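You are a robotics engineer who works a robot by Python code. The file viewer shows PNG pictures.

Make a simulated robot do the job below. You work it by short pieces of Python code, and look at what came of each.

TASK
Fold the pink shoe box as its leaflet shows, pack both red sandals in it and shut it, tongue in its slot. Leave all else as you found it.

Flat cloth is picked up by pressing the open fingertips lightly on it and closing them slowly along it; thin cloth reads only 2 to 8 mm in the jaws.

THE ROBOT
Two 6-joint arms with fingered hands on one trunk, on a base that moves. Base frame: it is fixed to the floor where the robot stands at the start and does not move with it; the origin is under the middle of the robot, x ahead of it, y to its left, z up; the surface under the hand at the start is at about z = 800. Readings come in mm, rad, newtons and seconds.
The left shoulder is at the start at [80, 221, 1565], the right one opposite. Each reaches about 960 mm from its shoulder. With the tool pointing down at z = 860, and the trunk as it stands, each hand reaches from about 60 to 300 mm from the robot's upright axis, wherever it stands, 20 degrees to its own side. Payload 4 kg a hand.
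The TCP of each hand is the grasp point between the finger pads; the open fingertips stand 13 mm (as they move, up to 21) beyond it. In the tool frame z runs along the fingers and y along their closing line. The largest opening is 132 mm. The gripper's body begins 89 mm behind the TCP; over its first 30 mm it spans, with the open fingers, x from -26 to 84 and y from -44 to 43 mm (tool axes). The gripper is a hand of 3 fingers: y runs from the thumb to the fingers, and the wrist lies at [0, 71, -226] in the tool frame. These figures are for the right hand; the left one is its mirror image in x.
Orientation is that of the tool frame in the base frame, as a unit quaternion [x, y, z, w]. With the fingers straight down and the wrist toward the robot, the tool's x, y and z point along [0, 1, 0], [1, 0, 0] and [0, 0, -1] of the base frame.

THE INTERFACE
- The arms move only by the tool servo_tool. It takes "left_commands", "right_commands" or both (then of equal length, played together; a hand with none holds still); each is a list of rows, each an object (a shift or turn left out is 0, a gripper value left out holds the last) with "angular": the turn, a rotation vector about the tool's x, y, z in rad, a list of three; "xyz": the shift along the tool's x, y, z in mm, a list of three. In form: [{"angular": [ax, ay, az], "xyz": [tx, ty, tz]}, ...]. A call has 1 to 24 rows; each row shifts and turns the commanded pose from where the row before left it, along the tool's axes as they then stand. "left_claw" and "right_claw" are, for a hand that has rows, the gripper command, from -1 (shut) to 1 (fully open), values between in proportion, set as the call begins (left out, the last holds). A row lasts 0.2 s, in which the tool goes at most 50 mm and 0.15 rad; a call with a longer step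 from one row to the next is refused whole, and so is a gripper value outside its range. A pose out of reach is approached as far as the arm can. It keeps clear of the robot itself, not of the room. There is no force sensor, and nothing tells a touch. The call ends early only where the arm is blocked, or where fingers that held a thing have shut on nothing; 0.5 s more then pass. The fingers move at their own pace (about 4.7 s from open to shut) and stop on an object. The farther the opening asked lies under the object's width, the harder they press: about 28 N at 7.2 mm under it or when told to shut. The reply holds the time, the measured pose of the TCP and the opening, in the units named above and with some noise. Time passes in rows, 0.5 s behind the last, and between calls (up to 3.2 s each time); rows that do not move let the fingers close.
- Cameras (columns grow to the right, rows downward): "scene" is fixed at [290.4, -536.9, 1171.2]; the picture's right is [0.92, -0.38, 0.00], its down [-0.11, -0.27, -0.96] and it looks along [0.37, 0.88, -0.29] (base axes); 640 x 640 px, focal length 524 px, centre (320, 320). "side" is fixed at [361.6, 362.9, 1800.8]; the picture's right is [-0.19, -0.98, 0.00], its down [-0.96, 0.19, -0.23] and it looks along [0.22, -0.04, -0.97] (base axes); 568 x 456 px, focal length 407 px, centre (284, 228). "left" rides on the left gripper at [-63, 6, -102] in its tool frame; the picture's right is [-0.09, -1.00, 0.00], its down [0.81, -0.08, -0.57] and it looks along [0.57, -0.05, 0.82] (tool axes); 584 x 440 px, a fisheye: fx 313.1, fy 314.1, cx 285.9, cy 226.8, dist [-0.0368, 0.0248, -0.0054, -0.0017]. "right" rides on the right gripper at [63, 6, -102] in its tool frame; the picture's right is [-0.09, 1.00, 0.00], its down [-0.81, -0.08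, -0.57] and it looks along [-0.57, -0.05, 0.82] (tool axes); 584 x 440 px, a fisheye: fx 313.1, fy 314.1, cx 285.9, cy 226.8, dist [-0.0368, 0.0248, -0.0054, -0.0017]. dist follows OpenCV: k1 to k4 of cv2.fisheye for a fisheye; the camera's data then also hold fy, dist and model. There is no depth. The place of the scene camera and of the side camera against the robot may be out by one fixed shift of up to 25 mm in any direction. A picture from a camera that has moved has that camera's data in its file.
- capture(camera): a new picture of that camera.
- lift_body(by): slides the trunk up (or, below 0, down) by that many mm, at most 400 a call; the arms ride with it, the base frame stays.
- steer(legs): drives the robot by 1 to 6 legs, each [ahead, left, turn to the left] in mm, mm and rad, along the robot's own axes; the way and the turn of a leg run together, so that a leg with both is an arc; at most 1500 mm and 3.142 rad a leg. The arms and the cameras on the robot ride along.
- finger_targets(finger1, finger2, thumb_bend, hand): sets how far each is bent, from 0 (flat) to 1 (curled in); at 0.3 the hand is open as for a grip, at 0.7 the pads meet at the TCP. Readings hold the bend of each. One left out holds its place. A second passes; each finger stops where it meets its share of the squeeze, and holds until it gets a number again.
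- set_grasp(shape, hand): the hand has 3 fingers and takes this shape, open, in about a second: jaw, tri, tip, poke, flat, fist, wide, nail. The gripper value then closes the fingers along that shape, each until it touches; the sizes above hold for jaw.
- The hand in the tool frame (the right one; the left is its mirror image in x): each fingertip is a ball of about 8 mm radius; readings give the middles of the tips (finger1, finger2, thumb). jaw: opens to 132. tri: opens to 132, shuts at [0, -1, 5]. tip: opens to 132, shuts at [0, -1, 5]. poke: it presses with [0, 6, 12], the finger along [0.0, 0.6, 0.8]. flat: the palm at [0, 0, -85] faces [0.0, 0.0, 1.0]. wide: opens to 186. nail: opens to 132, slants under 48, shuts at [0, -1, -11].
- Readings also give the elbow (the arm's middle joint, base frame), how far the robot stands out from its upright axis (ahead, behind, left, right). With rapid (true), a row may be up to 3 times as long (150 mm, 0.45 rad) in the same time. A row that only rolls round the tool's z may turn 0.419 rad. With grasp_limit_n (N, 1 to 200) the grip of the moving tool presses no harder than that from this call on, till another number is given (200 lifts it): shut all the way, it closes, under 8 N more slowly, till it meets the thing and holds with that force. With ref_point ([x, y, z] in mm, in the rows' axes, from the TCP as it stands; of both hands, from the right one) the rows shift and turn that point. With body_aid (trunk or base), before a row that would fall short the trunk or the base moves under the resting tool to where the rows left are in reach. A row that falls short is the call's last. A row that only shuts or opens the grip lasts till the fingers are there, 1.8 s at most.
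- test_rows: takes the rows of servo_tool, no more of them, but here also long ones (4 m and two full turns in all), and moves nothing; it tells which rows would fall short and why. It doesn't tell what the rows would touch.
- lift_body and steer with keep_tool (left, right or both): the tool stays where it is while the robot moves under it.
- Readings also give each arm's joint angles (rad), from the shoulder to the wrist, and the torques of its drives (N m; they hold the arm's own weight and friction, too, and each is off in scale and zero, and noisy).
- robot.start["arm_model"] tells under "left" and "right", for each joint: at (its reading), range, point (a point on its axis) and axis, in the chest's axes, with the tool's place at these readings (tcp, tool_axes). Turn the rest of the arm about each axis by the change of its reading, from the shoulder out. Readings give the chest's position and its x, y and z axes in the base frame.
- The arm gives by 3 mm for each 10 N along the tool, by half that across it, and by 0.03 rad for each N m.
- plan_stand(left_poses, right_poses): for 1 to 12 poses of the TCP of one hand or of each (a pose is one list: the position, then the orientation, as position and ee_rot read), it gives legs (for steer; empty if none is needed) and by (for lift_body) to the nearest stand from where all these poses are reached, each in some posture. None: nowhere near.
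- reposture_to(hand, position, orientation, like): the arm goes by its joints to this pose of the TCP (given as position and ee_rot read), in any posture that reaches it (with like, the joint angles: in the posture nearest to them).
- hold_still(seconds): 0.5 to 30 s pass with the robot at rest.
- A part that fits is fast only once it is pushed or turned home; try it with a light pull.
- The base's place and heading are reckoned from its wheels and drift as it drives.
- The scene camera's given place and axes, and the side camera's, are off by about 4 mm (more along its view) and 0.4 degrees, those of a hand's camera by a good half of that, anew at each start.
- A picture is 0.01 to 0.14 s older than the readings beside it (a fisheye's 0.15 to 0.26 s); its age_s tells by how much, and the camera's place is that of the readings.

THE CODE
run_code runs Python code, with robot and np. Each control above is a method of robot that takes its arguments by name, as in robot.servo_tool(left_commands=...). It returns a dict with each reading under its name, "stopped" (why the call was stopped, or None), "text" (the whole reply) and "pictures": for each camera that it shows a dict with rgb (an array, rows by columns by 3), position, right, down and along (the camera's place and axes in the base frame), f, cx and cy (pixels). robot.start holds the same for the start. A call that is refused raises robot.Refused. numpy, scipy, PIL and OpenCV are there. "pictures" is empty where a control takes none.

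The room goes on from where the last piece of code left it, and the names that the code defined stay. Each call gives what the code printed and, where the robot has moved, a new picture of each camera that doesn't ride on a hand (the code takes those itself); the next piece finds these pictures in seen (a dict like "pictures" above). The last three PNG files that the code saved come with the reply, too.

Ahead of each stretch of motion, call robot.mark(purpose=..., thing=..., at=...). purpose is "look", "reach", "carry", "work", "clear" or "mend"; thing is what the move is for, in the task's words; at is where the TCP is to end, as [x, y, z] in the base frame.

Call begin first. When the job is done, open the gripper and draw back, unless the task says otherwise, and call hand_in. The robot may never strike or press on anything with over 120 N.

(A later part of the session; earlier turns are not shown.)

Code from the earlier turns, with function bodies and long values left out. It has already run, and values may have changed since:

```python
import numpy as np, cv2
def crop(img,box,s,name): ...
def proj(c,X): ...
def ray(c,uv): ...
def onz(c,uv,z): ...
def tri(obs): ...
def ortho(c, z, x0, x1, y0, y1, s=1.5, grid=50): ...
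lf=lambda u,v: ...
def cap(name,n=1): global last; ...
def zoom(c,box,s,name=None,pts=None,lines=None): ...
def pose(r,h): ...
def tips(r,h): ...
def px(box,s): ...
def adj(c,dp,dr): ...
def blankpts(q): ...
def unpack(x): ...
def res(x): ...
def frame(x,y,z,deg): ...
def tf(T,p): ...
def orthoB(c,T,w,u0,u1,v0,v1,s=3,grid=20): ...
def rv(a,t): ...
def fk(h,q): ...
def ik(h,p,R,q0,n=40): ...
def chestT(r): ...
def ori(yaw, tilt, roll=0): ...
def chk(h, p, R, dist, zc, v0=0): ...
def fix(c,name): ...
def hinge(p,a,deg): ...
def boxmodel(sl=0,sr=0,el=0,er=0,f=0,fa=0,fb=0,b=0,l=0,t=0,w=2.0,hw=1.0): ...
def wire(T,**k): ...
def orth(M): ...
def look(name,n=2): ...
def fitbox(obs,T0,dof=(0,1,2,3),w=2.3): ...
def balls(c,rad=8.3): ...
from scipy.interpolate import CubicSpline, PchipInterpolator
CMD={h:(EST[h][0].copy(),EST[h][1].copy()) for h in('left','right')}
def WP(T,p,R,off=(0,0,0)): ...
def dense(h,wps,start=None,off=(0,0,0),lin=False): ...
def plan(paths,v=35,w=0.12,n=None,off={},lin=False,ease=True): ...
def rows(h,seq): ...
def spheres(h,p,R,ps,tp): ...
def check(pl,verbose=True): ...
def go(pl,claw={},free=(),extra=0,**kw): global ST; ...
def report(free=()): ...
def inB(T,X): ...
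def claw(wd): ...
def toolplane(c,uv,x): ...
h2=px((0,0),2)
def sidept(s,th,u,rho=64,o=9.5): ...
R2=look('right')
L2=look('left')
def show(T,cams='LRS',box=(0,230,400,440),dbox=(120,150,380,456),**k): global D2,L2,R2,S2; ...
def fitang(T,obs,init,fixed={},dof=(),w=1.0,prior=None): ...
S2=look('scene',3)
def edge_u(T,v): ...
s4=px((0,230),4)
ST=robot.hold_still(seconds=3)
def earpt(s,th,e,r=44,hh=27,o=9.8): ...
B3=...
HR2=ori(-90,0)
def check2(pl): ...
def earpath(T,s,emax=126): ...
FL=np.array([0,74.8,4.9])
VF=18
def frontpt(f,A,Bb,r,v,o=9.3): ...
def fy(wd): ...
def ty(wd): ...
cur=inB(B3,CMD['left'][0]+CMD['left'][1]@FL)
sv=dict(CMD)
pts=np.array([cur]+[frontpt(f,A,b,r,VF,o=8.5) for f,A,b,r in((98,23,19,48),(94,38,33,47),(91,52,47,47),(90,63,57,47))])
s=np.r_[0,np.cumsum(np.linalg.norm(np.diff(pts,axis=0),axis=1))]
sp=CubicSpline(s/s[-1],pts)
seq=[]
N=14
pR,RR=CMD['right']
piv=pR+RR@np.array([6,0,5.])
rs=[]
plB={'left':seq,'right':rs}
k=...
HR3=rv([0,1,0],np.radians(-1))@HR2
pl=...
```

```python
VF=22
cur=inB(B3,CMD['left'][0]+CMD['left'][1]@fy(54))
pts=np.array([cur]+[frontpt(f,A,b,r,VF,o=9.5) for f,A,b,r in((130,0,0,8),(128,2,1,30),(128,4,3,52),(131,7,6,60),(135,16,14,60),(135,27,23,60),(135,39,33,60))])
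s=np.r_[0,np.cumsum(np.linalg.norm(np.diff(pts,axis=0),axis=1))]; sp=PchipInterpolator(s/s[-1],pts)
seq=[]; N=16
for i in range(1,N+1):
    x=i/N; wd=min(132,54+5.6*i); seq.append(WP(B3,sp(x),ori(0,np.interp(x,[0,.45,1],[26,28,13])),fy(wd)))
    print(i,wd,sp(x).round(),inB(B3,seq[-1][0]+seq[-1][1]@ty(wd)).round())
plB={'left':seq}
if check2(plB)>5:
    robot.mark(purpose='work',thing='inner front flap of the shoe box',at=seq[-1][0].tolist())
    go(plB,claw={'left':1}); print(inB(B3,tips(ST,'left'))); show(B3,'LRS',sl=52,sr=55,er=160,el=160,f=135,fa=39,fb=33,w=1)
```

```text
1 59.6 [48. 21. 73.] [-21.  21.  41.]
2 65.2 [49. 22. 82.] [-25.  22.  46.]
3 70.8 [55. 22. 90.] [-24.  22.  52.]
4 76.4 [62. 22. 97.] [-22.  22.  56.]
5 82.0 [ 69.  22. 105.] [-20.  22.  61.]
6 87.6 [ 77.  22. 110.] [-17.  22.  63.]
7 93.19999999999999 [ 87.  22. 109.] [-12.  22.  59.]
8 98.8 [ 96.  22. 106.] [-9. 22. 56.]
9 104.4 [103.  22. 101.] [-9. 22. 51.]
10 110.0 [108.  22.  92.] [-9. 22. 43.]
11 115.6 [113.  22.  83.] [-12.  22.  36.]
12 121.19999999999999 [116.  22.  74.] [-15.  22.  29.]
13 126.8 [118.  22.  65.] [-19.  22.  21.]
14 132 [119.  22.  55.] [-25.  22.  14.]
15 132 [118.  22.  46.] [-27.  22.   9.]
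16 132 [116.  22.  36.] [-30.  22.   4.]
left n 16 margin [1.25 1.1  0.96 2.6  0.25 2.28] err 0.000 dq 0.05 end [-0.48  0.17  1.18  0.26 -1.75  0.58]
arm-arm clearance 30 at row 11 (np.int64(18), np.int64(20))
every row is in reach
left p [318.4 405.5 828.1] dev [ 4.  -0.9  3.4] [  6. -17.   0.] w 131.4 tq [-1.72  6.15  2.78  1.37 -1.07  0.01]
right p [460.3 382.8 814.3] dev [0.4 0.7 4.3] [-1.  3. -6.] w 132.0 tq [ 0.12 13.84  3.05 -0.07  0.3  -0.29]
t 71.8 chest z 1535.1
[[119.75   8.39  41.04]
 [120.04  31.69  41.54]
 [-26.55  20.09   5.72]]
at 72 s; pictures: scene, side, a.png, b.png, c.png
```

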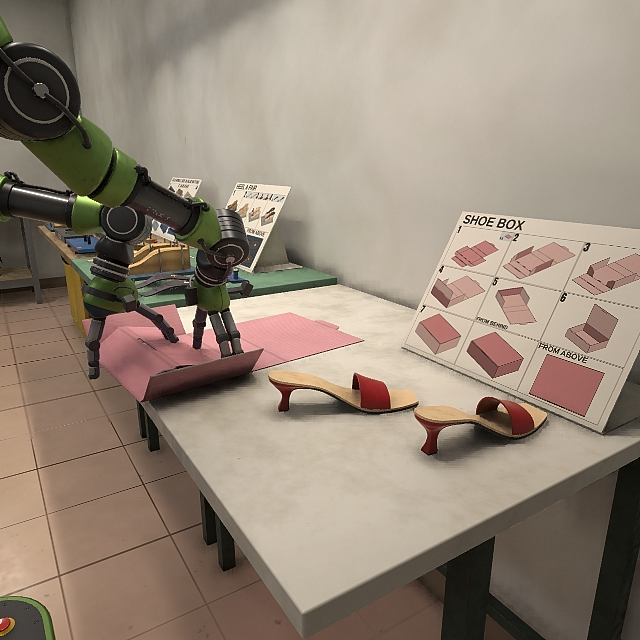

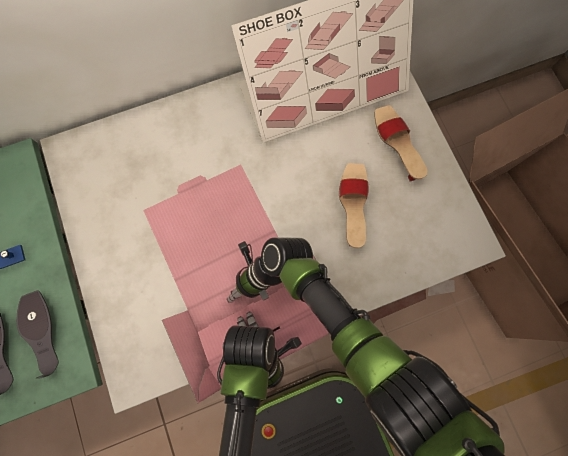

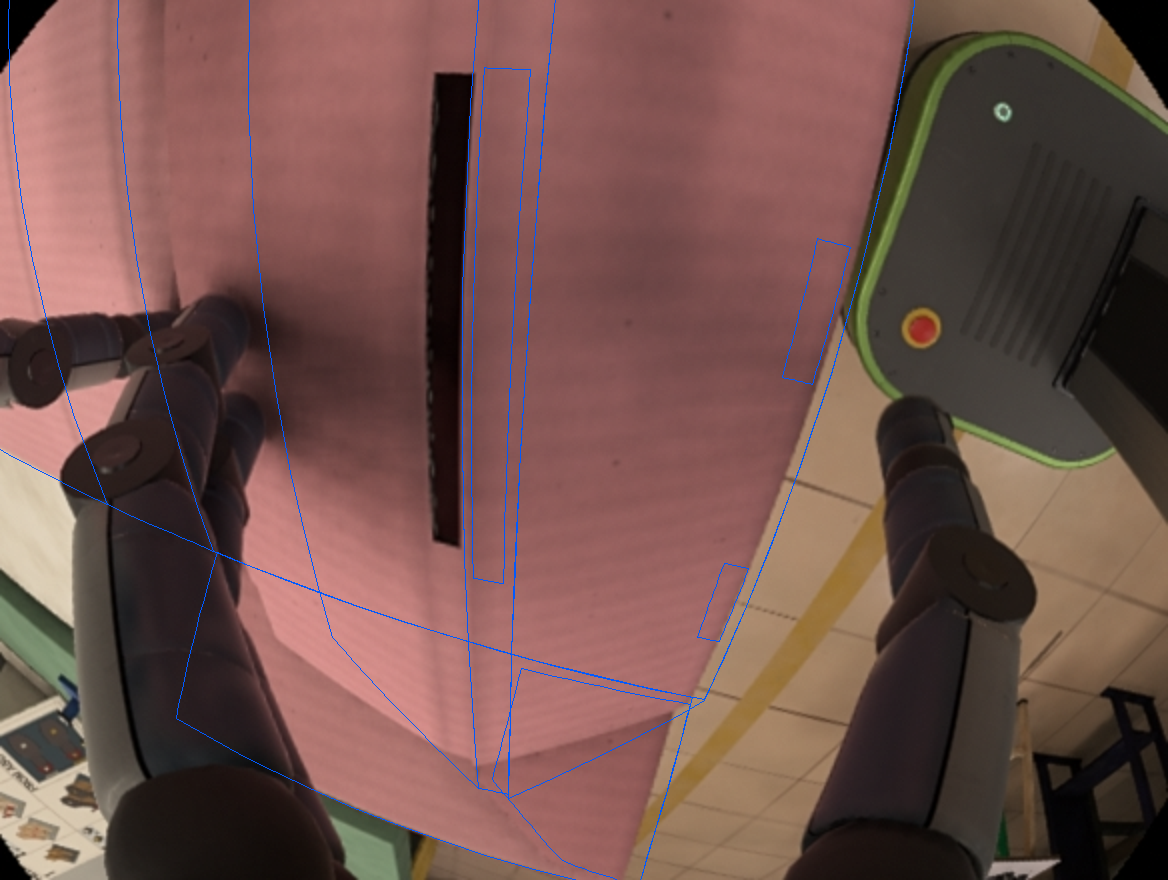

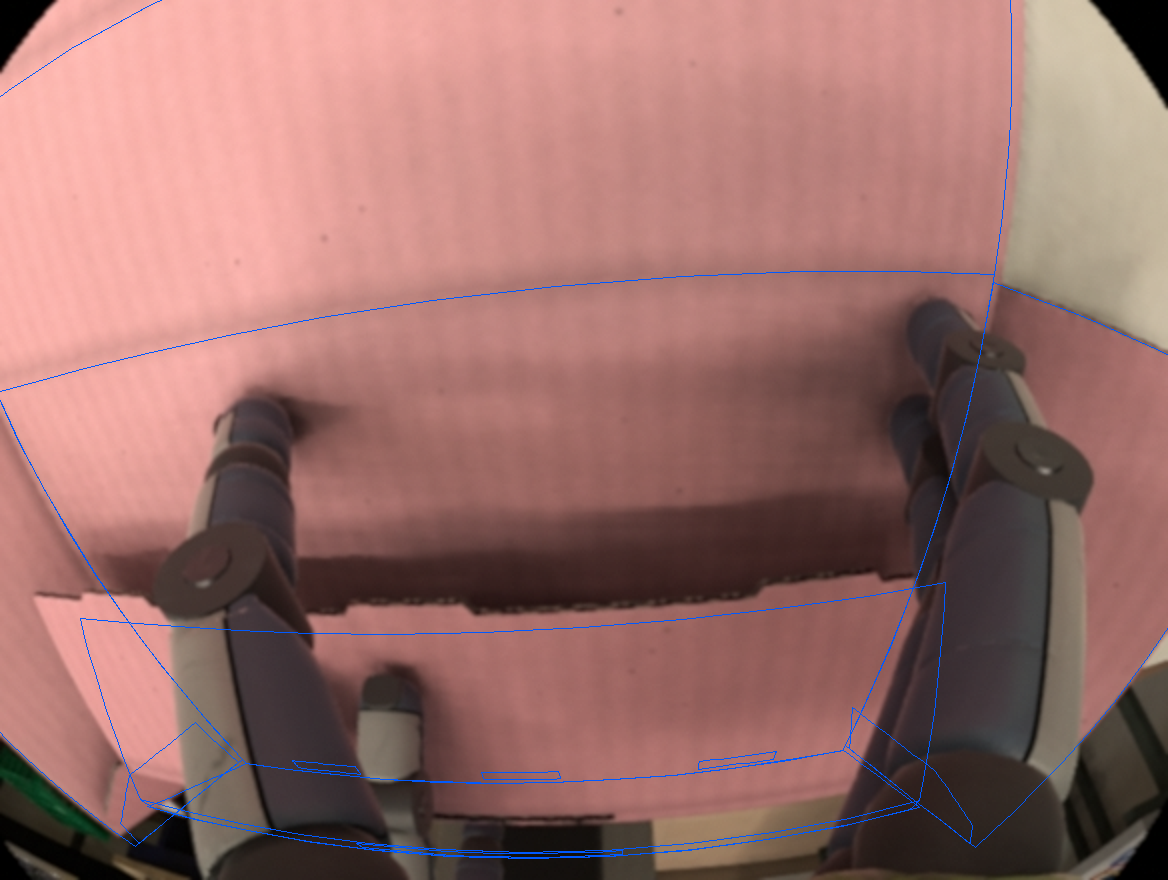

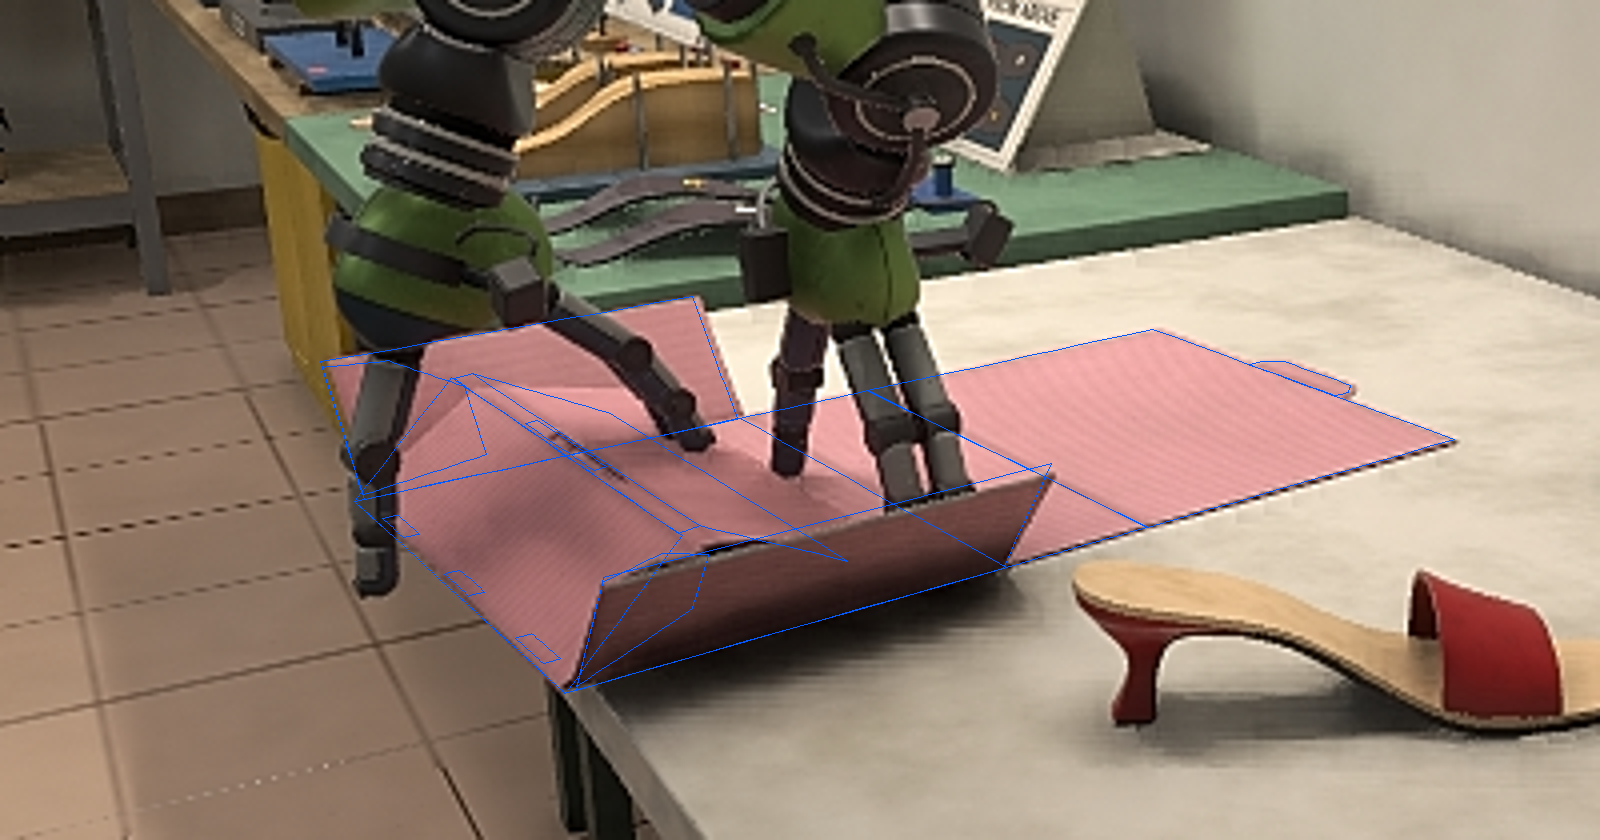

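```python
k,B4=fitang(B3,[(L2,'slotT',0,h2(474,74)),(L2,'slotT',3,h2(435,73)),(L2,'slotT',1,h2(460,547)),(L2,'slotT',2,h2(434,541)),(L2,'inner',2,h2(273,633)),(L2,'front',2,h2(476,766)),(R2,'inner',2,h2(35,596)),(S2,'front',2,s4(471,388)),(S2,'inner',2,s4(632,392)),(S2,'slotT','c',s4(588,458)),(S2,'sideR',2,s4(1055,473)),(S2,'lid',3,s4(1457,440)),(R2,'sideR',1,h2(1002,287))],dict(f=140,fa=28,fb=28,sr=52),dof=(0,1,3),w=0.3)
print(inB(B4,tips(ST,'left')),[frontpt(k['f'],k['fa'],k['fb'],r,VF,o=8) for r in(55,58,61)])
zoom(L2,(0,0,584,440),2,'a.png',None,wire(B4,sl=50,w=0.3,**k)); zoom(R2,(0,270,292,440),5,'b.png'); zoom(S2,(130,330,280,410),9,'c.png')
```

```text
{'f': 143.4, 'fa': 26.1, 'fb': 23.9, 'sr': 52.8} [282.9  376.59 800.    15.04] res [ 1.5  0.3  0.8  0.2 -0.2 -1.1 -1.2 -0.2  0.8  1.9 -0.5  0.2  1.   0.1  2.1 -0.3  2.8 -0.8  0.1 -0.9  0.5 -0.3  2.   1.1 -0.7 -3.8]
[[116.08   8.63  41.04]
 [115.89  31.93  41.54]
 [-30.43  17.34   5.72]] [array([120.93,  22.  ,  42.27]), array([123.84,  22.  ,  41.57]), array([126.76,  22.  ,  40.87])]
at 72 s; pictures: a.png, b.png, c.png
```

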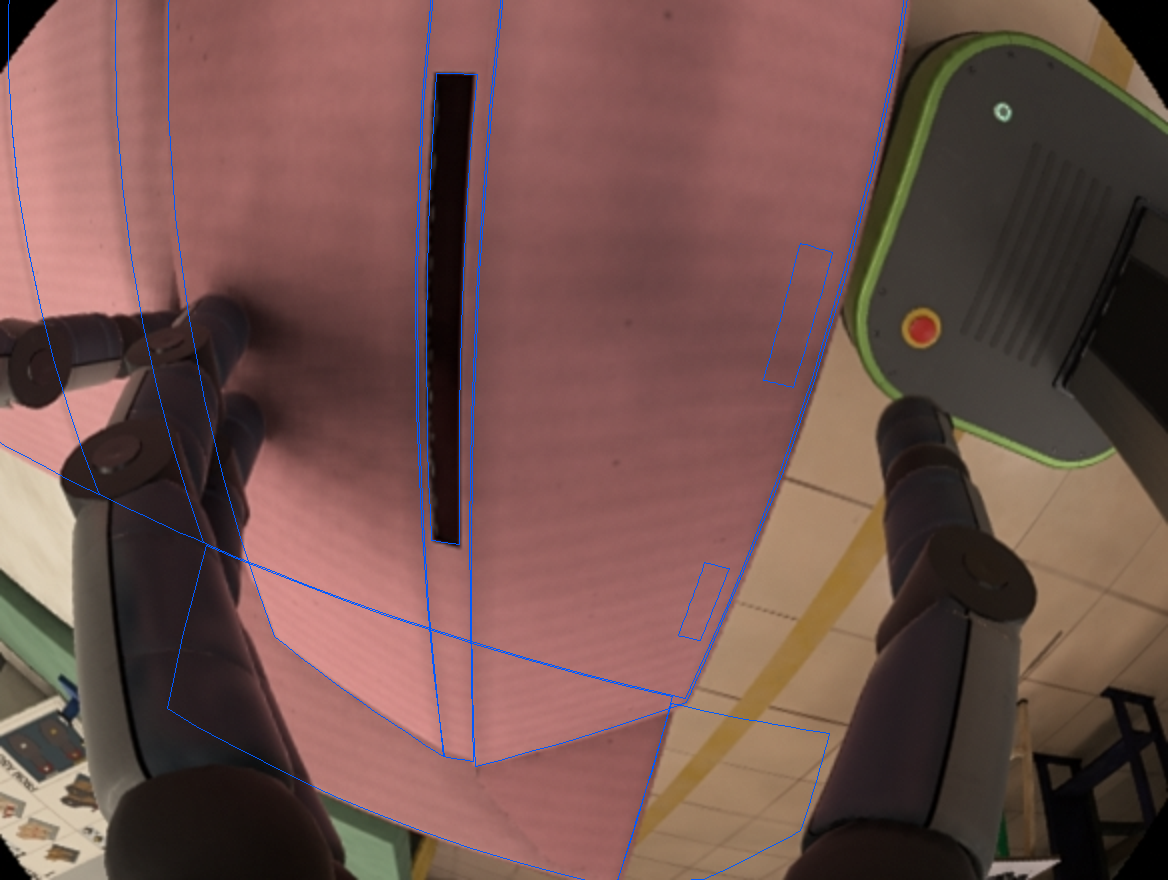

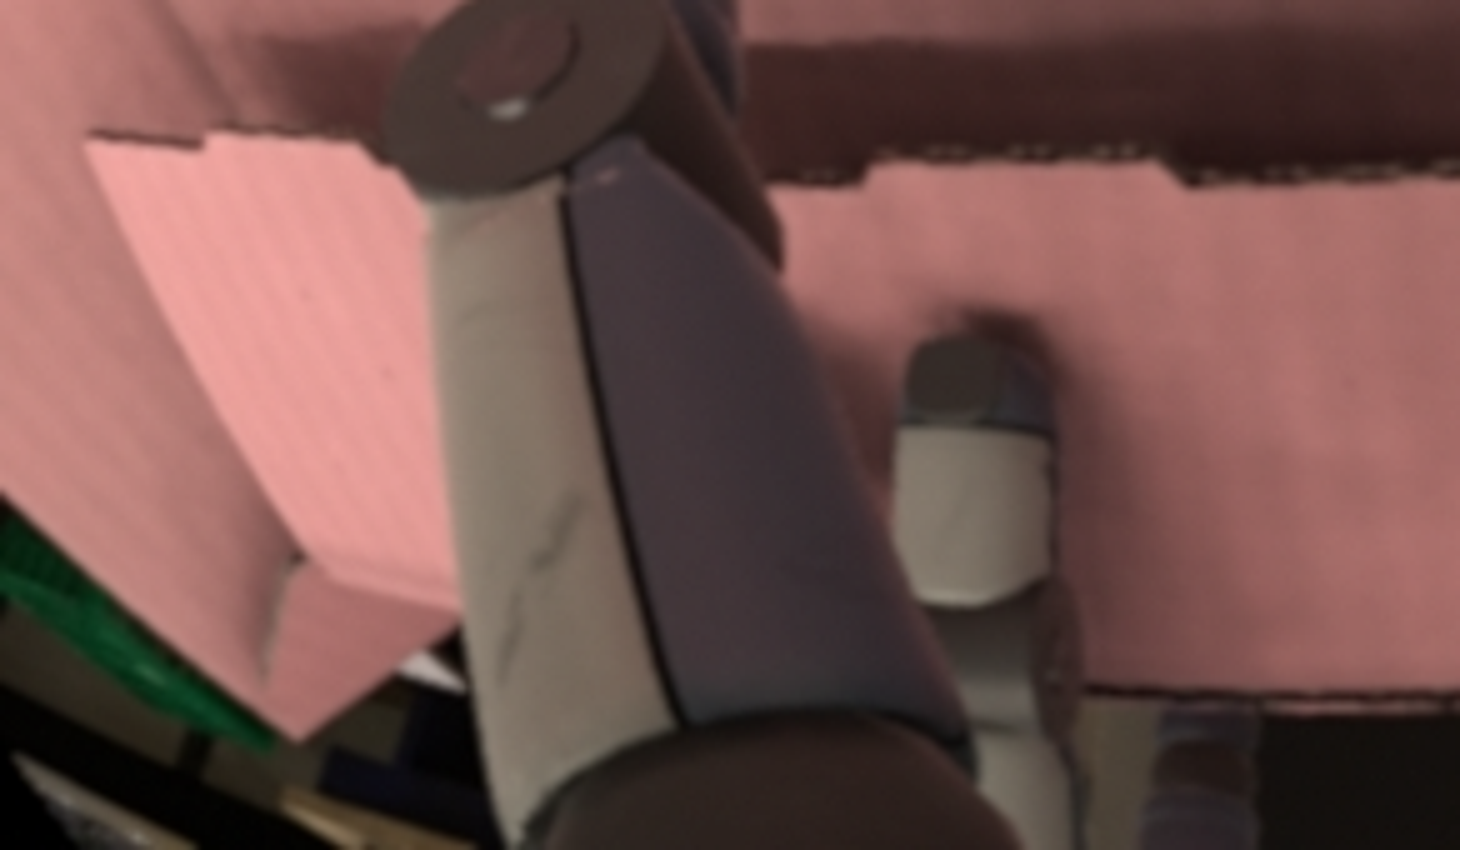

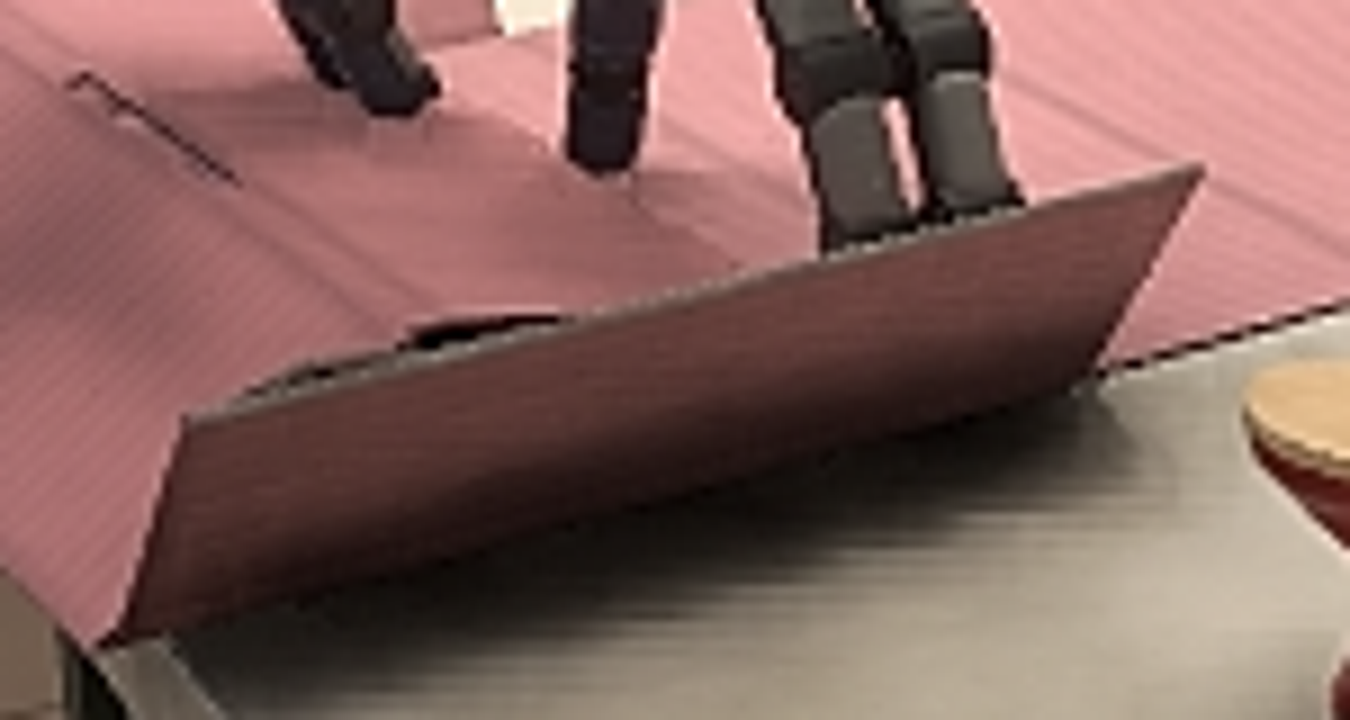

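```python
B4=frame(282.9,376.4,800,15.3); VF=20
OF=ori(0,12)
pl=plan({'left':[WP(B4,[120,VF,32],OF,FL),WP(B4,[121,VF,25],OF,FL),WP(B4,[113,VF,22.5],OF,FL),WP(B4,[104,VF,23],OF,FL)],'right':[(CMD['right'][0]+[0,0,-1.5],CMD['right'][1])]},v=8,off={'left':FL})
if check2(pl)>5:
    robot.mark(purpose='work',thing='inner front flap of the shoe box',at=pl['left'][-1][0].tolist())
    go(pl); print(inB(B4,tips(ST,'left'))); show(B4,'LRS',sl=52,sr=55,er=150,el=150,f=130,fa=45,fb=42,w=0.3)
```

```text
left n 6 margin [1.38 1.33 1.04 2.6  0.26 2.44] err 0.000 dq 0.05 end [-0.49  0.18  1.13  0.26 -1.72  0.56]
right n 6 margin [1.63 1.46 0.18 2.   0.98 1.78] err 0.000 dq 0.20 end [-0.24  0.7   0.21  0.86 -0.99  1.18]
arm-arm clearance 26 at row 1 (np.int64(18), np.int64(19))
every row is in reach
left p [309.2 404.3 814.2] dev [2.8 0.7 2. ] [  1. -15.  -0.] w 131.9 tq [-2.27  5.31  3.05  1.29 -1.29 -0.08]
right p [460.3 382.8 812.7] dev [0.4 0.7 4.2] [-3.  5. -6.] w 131.8 tq [-0.65 12.64  2.61 -0.02  0.72 -0.45]
t 73.9 chest z 1535.2
[[107.62   8.27  27.61]
 [107.25  31.57  26.53]
 [-39.95  20.05  -6.67]]
at 74 s; pictures: scene, side, a.png, b.png, c.png
```

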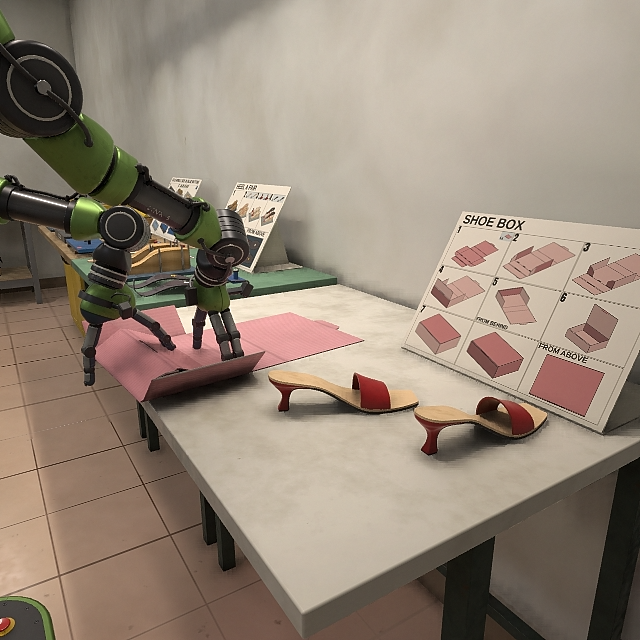

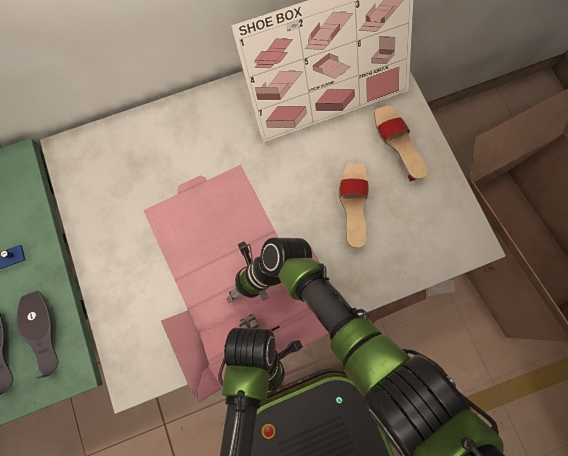

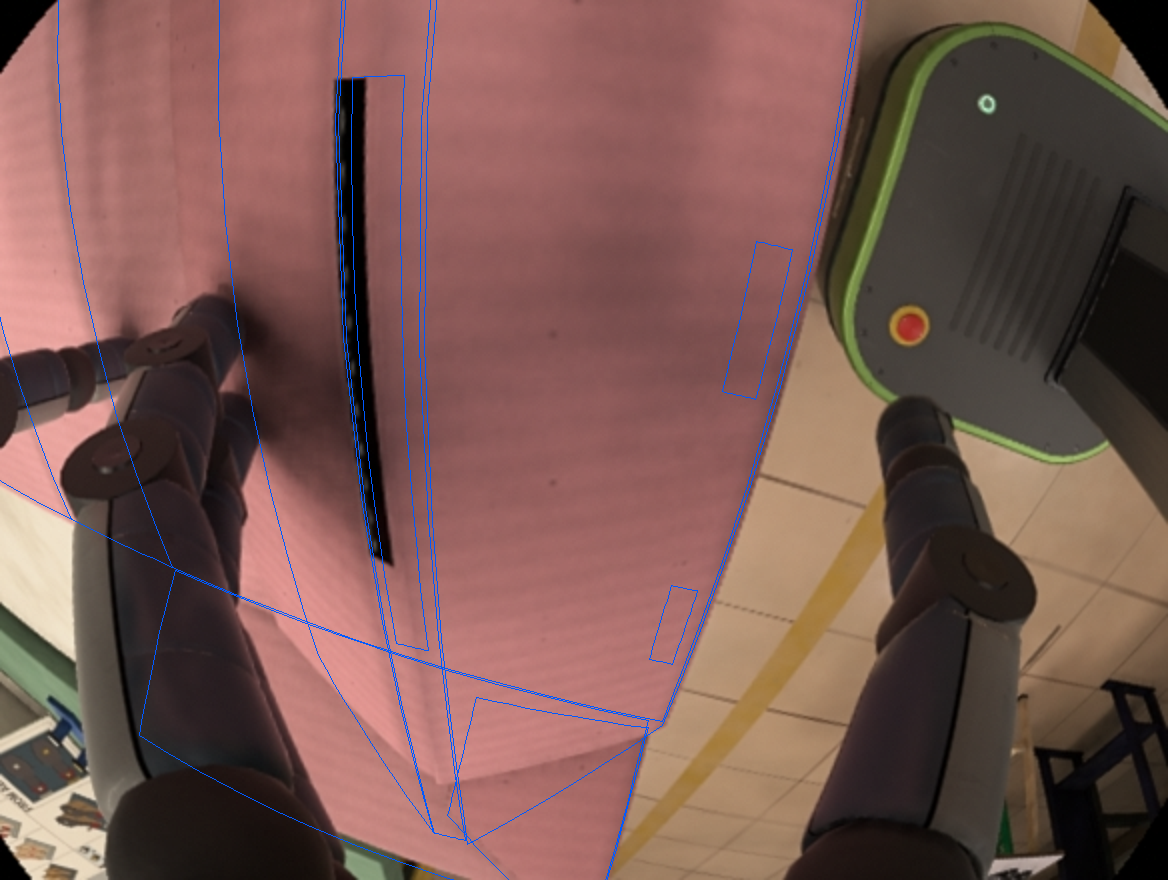

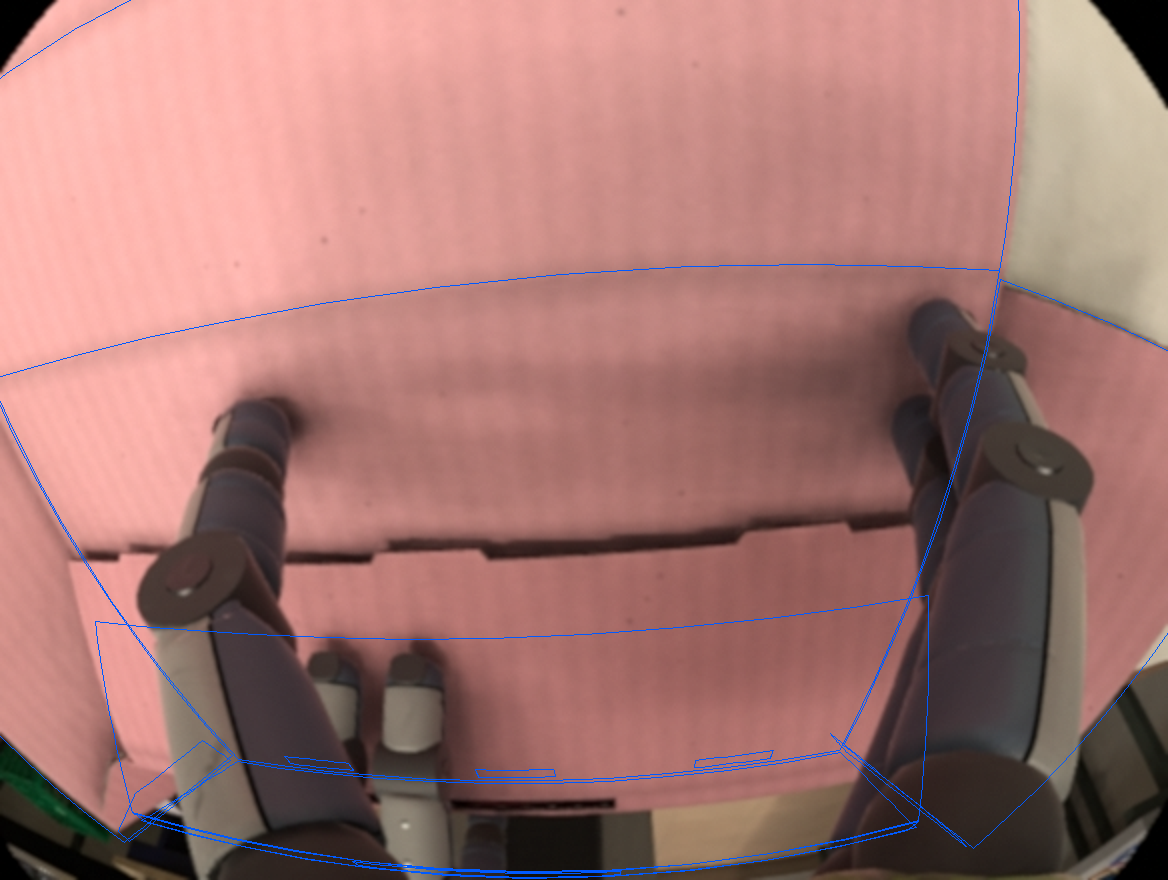

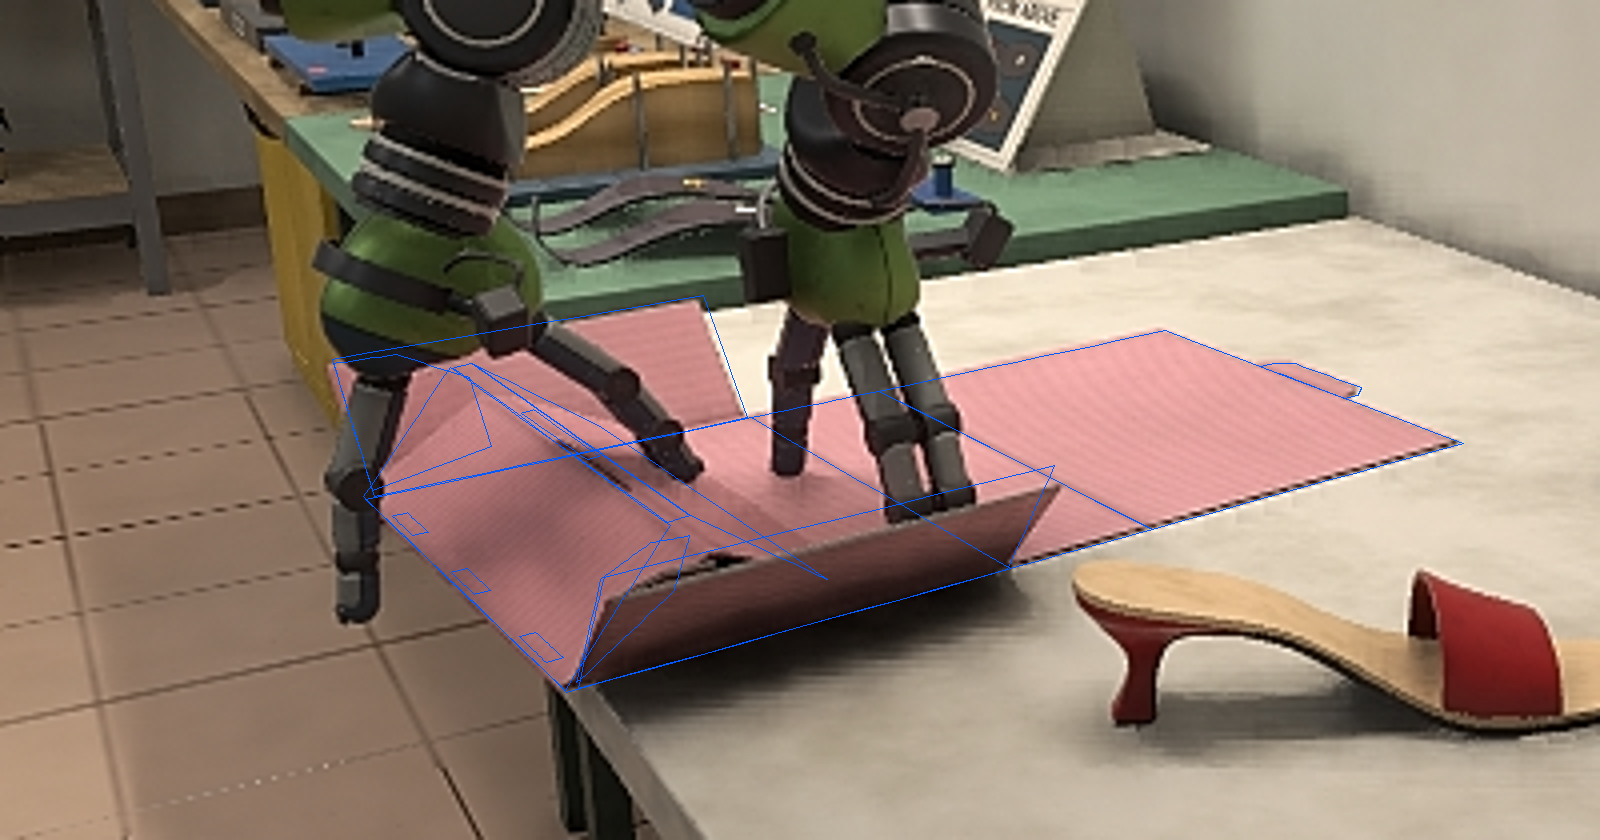

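```python
k,B5=fitang(B4,[(L2,'slotT',0,h2(366,79)),(L2,'slotT',3,h2(335,80)),(L2,'slotT',1,h2(393,565)),(L2,'slotT',2,h2(370,555)),(L2,'inner',2,h2(273,613)),(L2,'front',2,h2(440,783)),(R2,'inner',2,h2(69,562)),(S2,'front',2,s4(478,401)),(S2,'slotT','c',s4(594,464)),(S2,'sideR',2,s4(1062,485)),(S2,'lid',3,s4(1457,440)),(R2,'sideR',1,h2(1003,287))],dict(f=145,fa=28,fb=28,sr=50),dof=(0,1,3),w=0.3)
B4=frame(282.6,376.0,800,15.5); VF=14
tgt=WP(B4,[143,VF,11.5],OF,FL)
robot.mark(purpose='mend',thing='inner front flap of the shoe box',at=tgt[0].tolist())
ST=robot.finger_targets(thumb_bend=0.1,hand='left'); print(ST['left_fingertips'],ST['left_bend'],inB(B4,tips(ST,'left')))
TT=np.array(ST['left_fingertips'][2])
pl=plan({'left':[WP(B4,[122,17,24],OF,FL),WP(B4,[138,VF,23],OF,FL),WP(B4,[147,VF,19],OF,FL),WP(B4,[148,VF,13],OF,FL),tgt]},v=8,off={'left':FL})
for a in pl['left']: print(inB(B4,a[0]+a[1]@FL).round(),inB(B4,a[0]+a[1]@TT).round())
print(check2(pl))
```

```text
{'f': 146.9, 'fa': 37.5, 'fb': 21.0, 'sr': 47.6} [281.97 376.98 800.    14.99] res [ 1.7  0.   0.2  0.2 -0.2 -1.  -1.1 -0.5  0.4  5.9 -1.   0.6  0.6  0.7  1.4 -2.1 -0.1 -0.1 -0.1  0.   1.6  1.1 -1.3 -0.7]
[[-12.4, 73.9, 4.8], [11.6, 74.9, 5.0], [0.2, -95.3, -6.7]] [0.3, 0.29, 0.03] [[106.26   7.51  25.88]
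 [107.38  31.5   25.83]
 [-61.21  20.69  -0.54]]
[108.  19.  23.] [-61.  20.  -1.]
[115.  18.  24.] [-54.  19.  -0.]
[123.  17.  24.] [-46.  17.  -0.]
[130.  15.  24.] [-39.  16.  -0.]
[137.  14.  23.] [-32.  14.  -1.]
[144.  14.  21.] [-25.  14.  -3.]
[148.  14.  16.] [-21.  14.  -8.]
[146.  14.  12.] [-23.  14. -12.]
[143.  14.  12.] [-26.  14. -13.]
left n 9 margin [1.38 1.34 0.85 2.6  0.29 2.45] err 0.000 dq 0.05 end [-0.45  0.32  0.9   0.25 -1.64  0.51]
arm-arm clearance 8 at row 6 (np.int64(10), np.int64(15))
every row is in reach
8.0
at 75 s; pictures: scene, side
```

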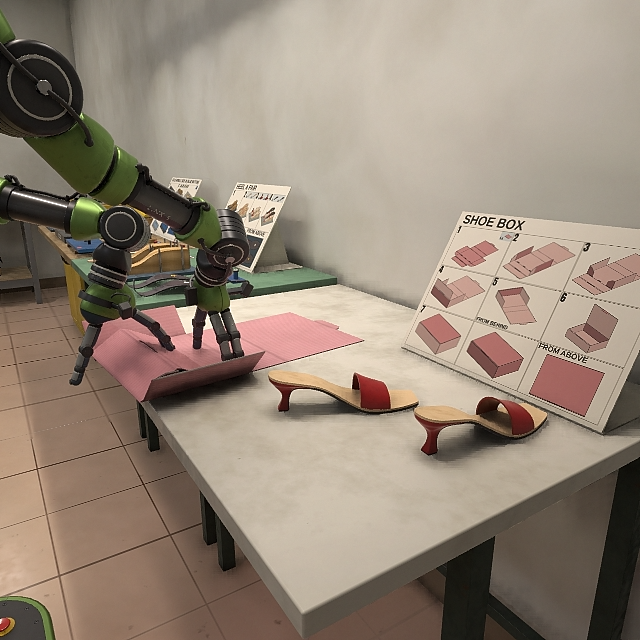

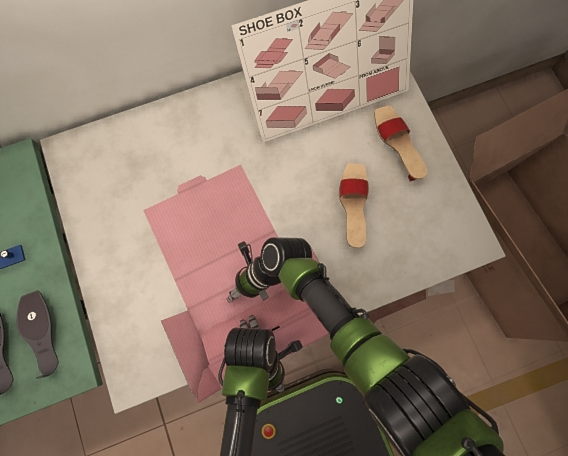

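```python
OF=ori(0,10); tgt=WP(B4,[139,VF,11],OF,FL)
pl=plan({'left':[WP(B4,[122,17,22],ori(0,11),FL),WP(B4,[137,VF,19],OF,FL),WP(B4,[145,VF,15.5],OF,FL),WP(B4,[145,VF,11.5],OF,FL),tgt]},v=7,off={'left':FL})
if check2(pl)>3:
    go(pl); print(inB(B4,tips(ST,'left'))); show(B4,'LRS',sl=50,sr=52,er=150,el=150,f=138,fa=35,fb=27,w=0.3)
```

```text
left n 9 margin [1.38 1.34 0.83 2.6  0.29 2.45] err 0.000 dq 0.05 end [-0.45  0.33  0.88  0.26 -1.67  0.5 ]
arm-arm clearance 8 at row 6 (np.int64(18), np.int64(18))
every row is in reach
left p [343.9 405.7 804.6] dev [ 2.9 -1.   1.8] [  1. -11.  -0.] w 151.3 tq [-1.31  8.81  3.25  0.93 -0.86 -0.14]
right p [460.5 383.  812.9] dev [0.6 0.9 4.4] [-3.  5. -6.] w 132.0 tq [-0.09 11.62  2.35 -0.16  0.59 -0.38]
t 77.1 chest z 1535.2
[[138.31   0.74  11.79]
 [138.11  24.74  11.19]
 [-27.89  12.43  -6.38]]
at 77 s; pictures: scene, side, a.png, b.png, c.png
```

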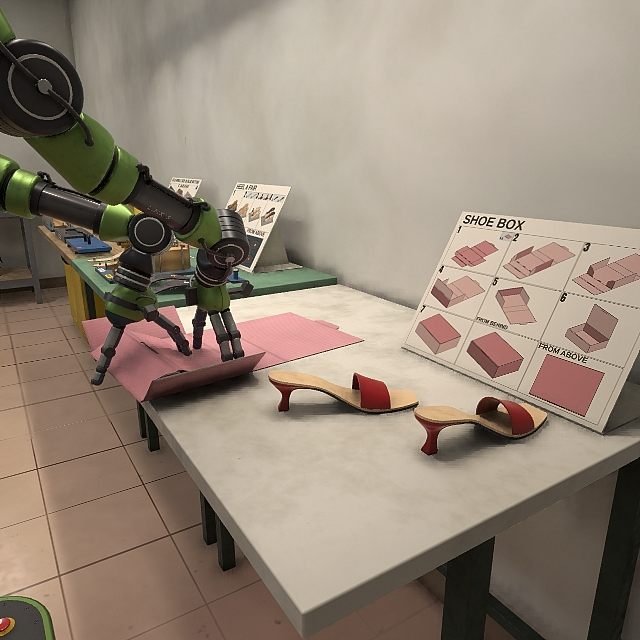

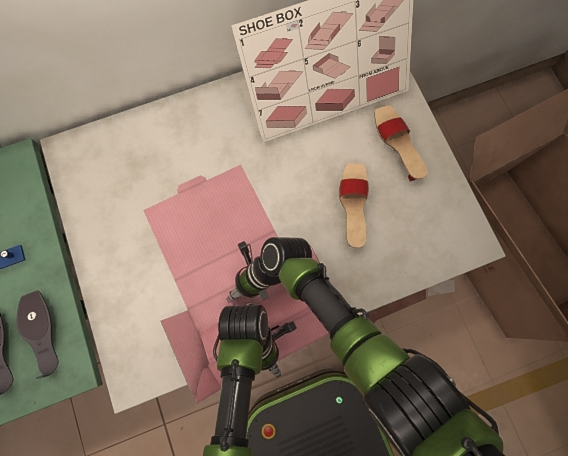

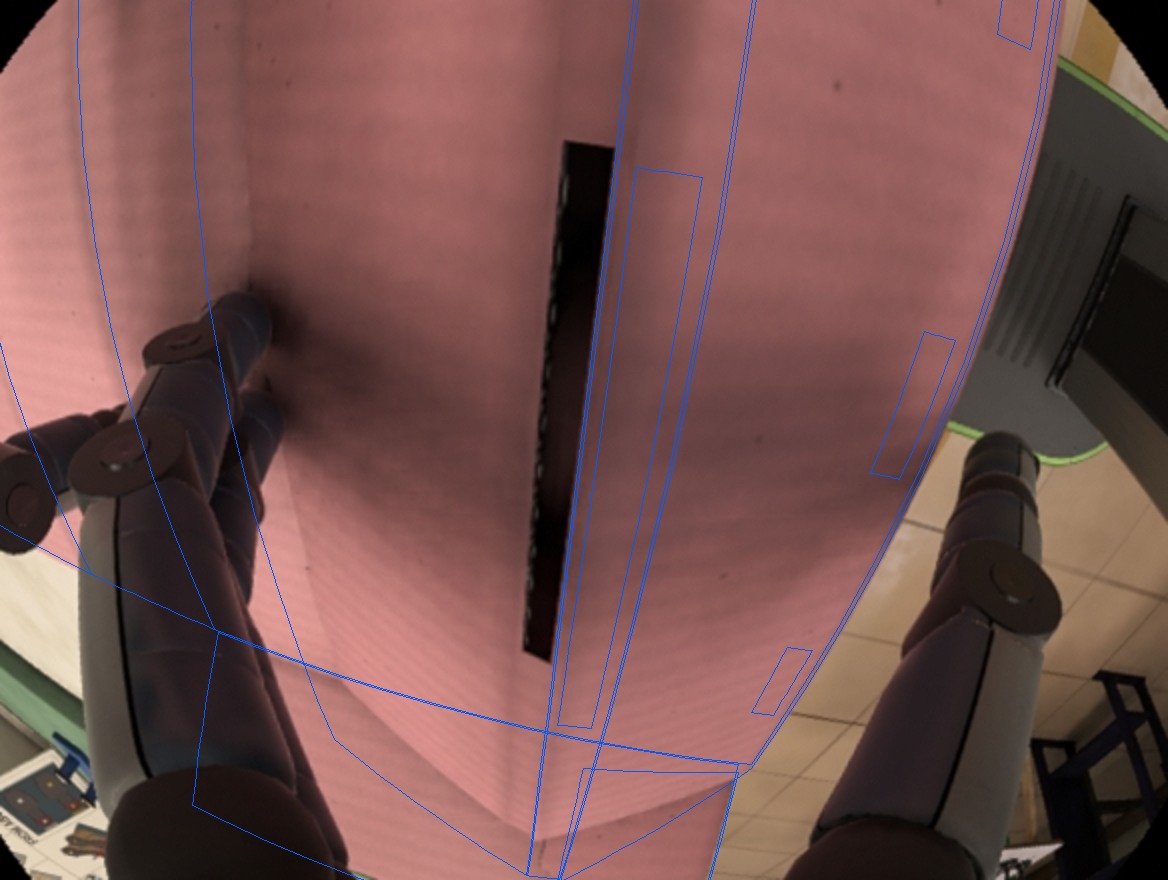

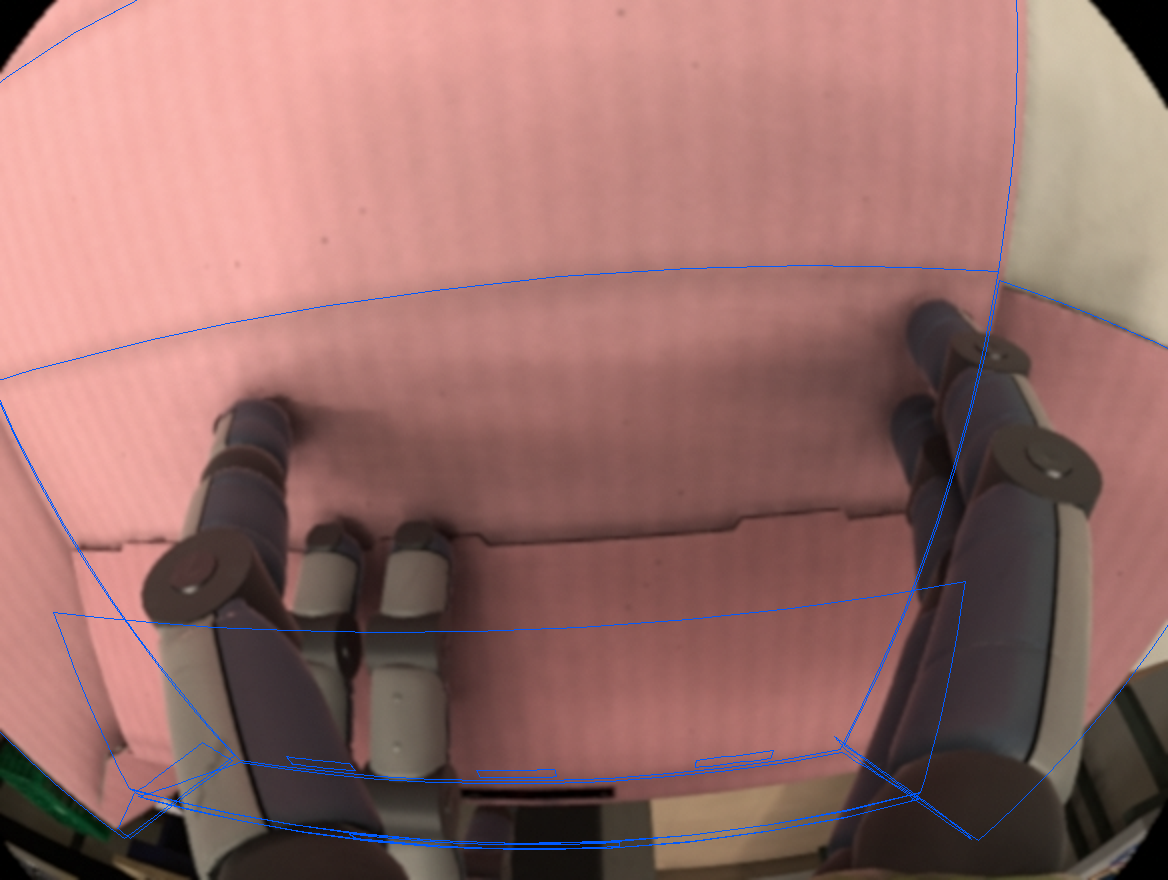

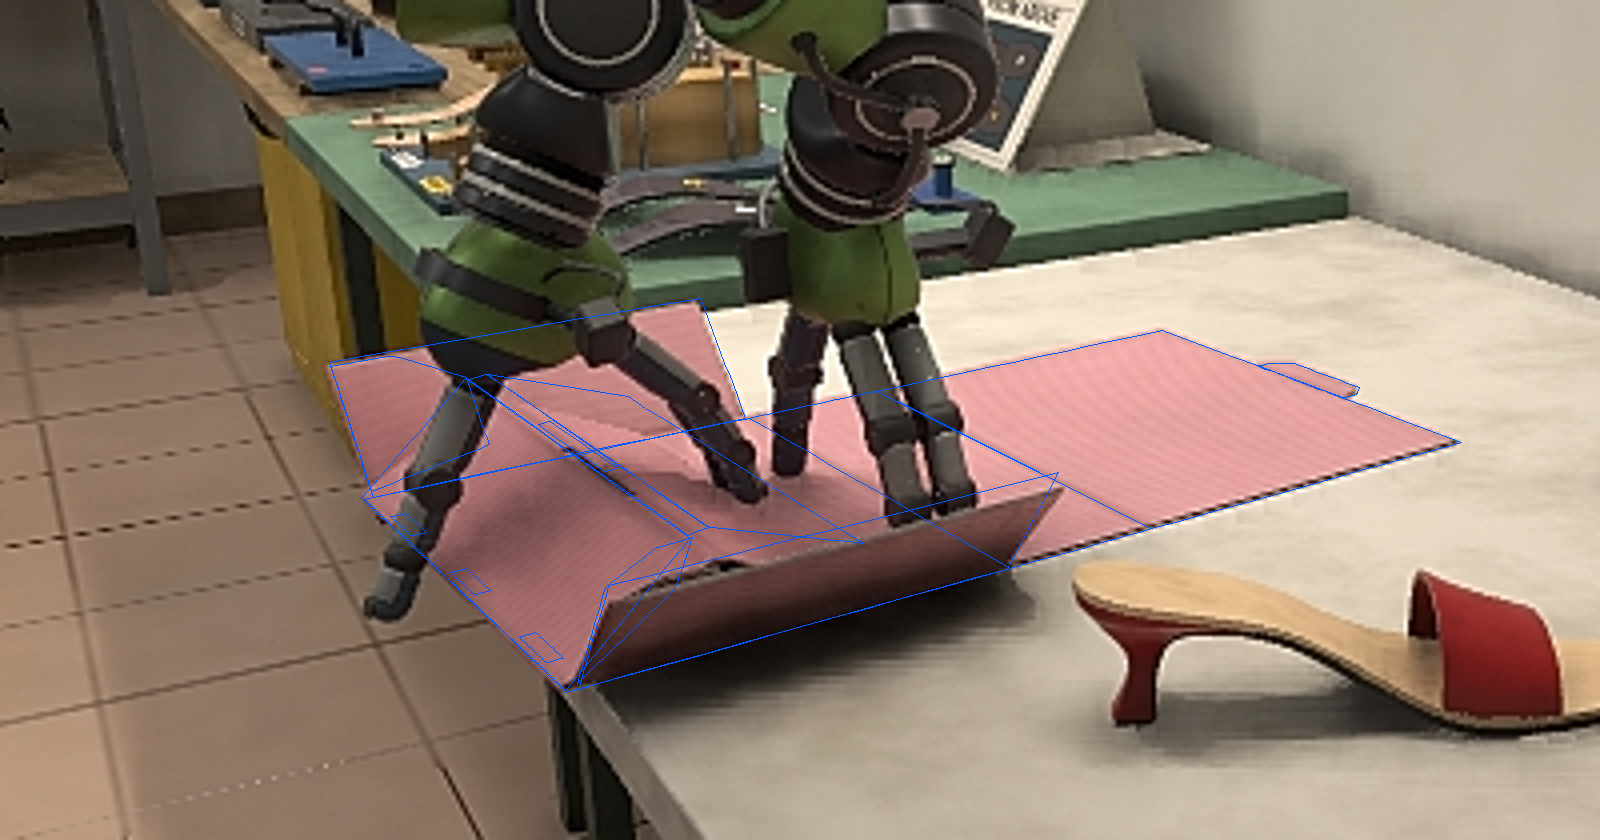

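```python
print(ST['left_fingertips'],inB(B4,tips(ST,'right')[2]))
FN=np.mean(ST['left_fingertips'][:2],0); VF=38
pl=plan({'left':[WP(B4,[143,26,14],OF,FN),WP(B4,[150,VF,13.5],OF,FN),WP(B4,[150,VF,11],OF,FN)]},v=8,off={'left':FN})
if check2(pl)>2:
    robot.mark(purpose='mend',thing='inner front flap of the shoe box',at=pl['left'][-1][0].tolist())
    go(pl); print(inB(B4,tips(ST,'left'))); show(B4,'LRS',sl=47,sr=47,er=150,el=150,f=146,fa=32,fb=22,w=0.3)
```

```text
[[-11.5, 71.4, 6.1], [12.5, 71.1, 6.6], [0.2, -95.3, -6.7]] [173.37  33.6    8.58]
left n 6 margin [1.43 1.47 0.85 2.6  0.31 2.5 ] err 0.000 dq 0.03 end [-0.39  0.33  0.89  0.24 -1.69  0.45]
arm-arm clearance 7 at row 4 (np.int64(6), np.int64(15))
every row is in reach
left p [349.6 431.4 806.3] dev [ 1.2 -1.8  1.4] [ 2. -2. -1.] w 150.7 tq [-0.41  9.31  3.66  0.16 -0.45  0.07]
right p [460.5 383.  812.7] dev [0.6 0.9 4.2] [-5.  5. -6.] w 130.4 tq [-0.1  11.79  3.7  -0.12  0.61 -0.41]
t 78.9 chest z 1535.2
[[148.34  22.7   11.95]
 [149.37  47.4   12.07]
 [-15.62  35.8   -3.94]]
at 79 s; pictures: scene, side, a.png, b.png, c.png
```

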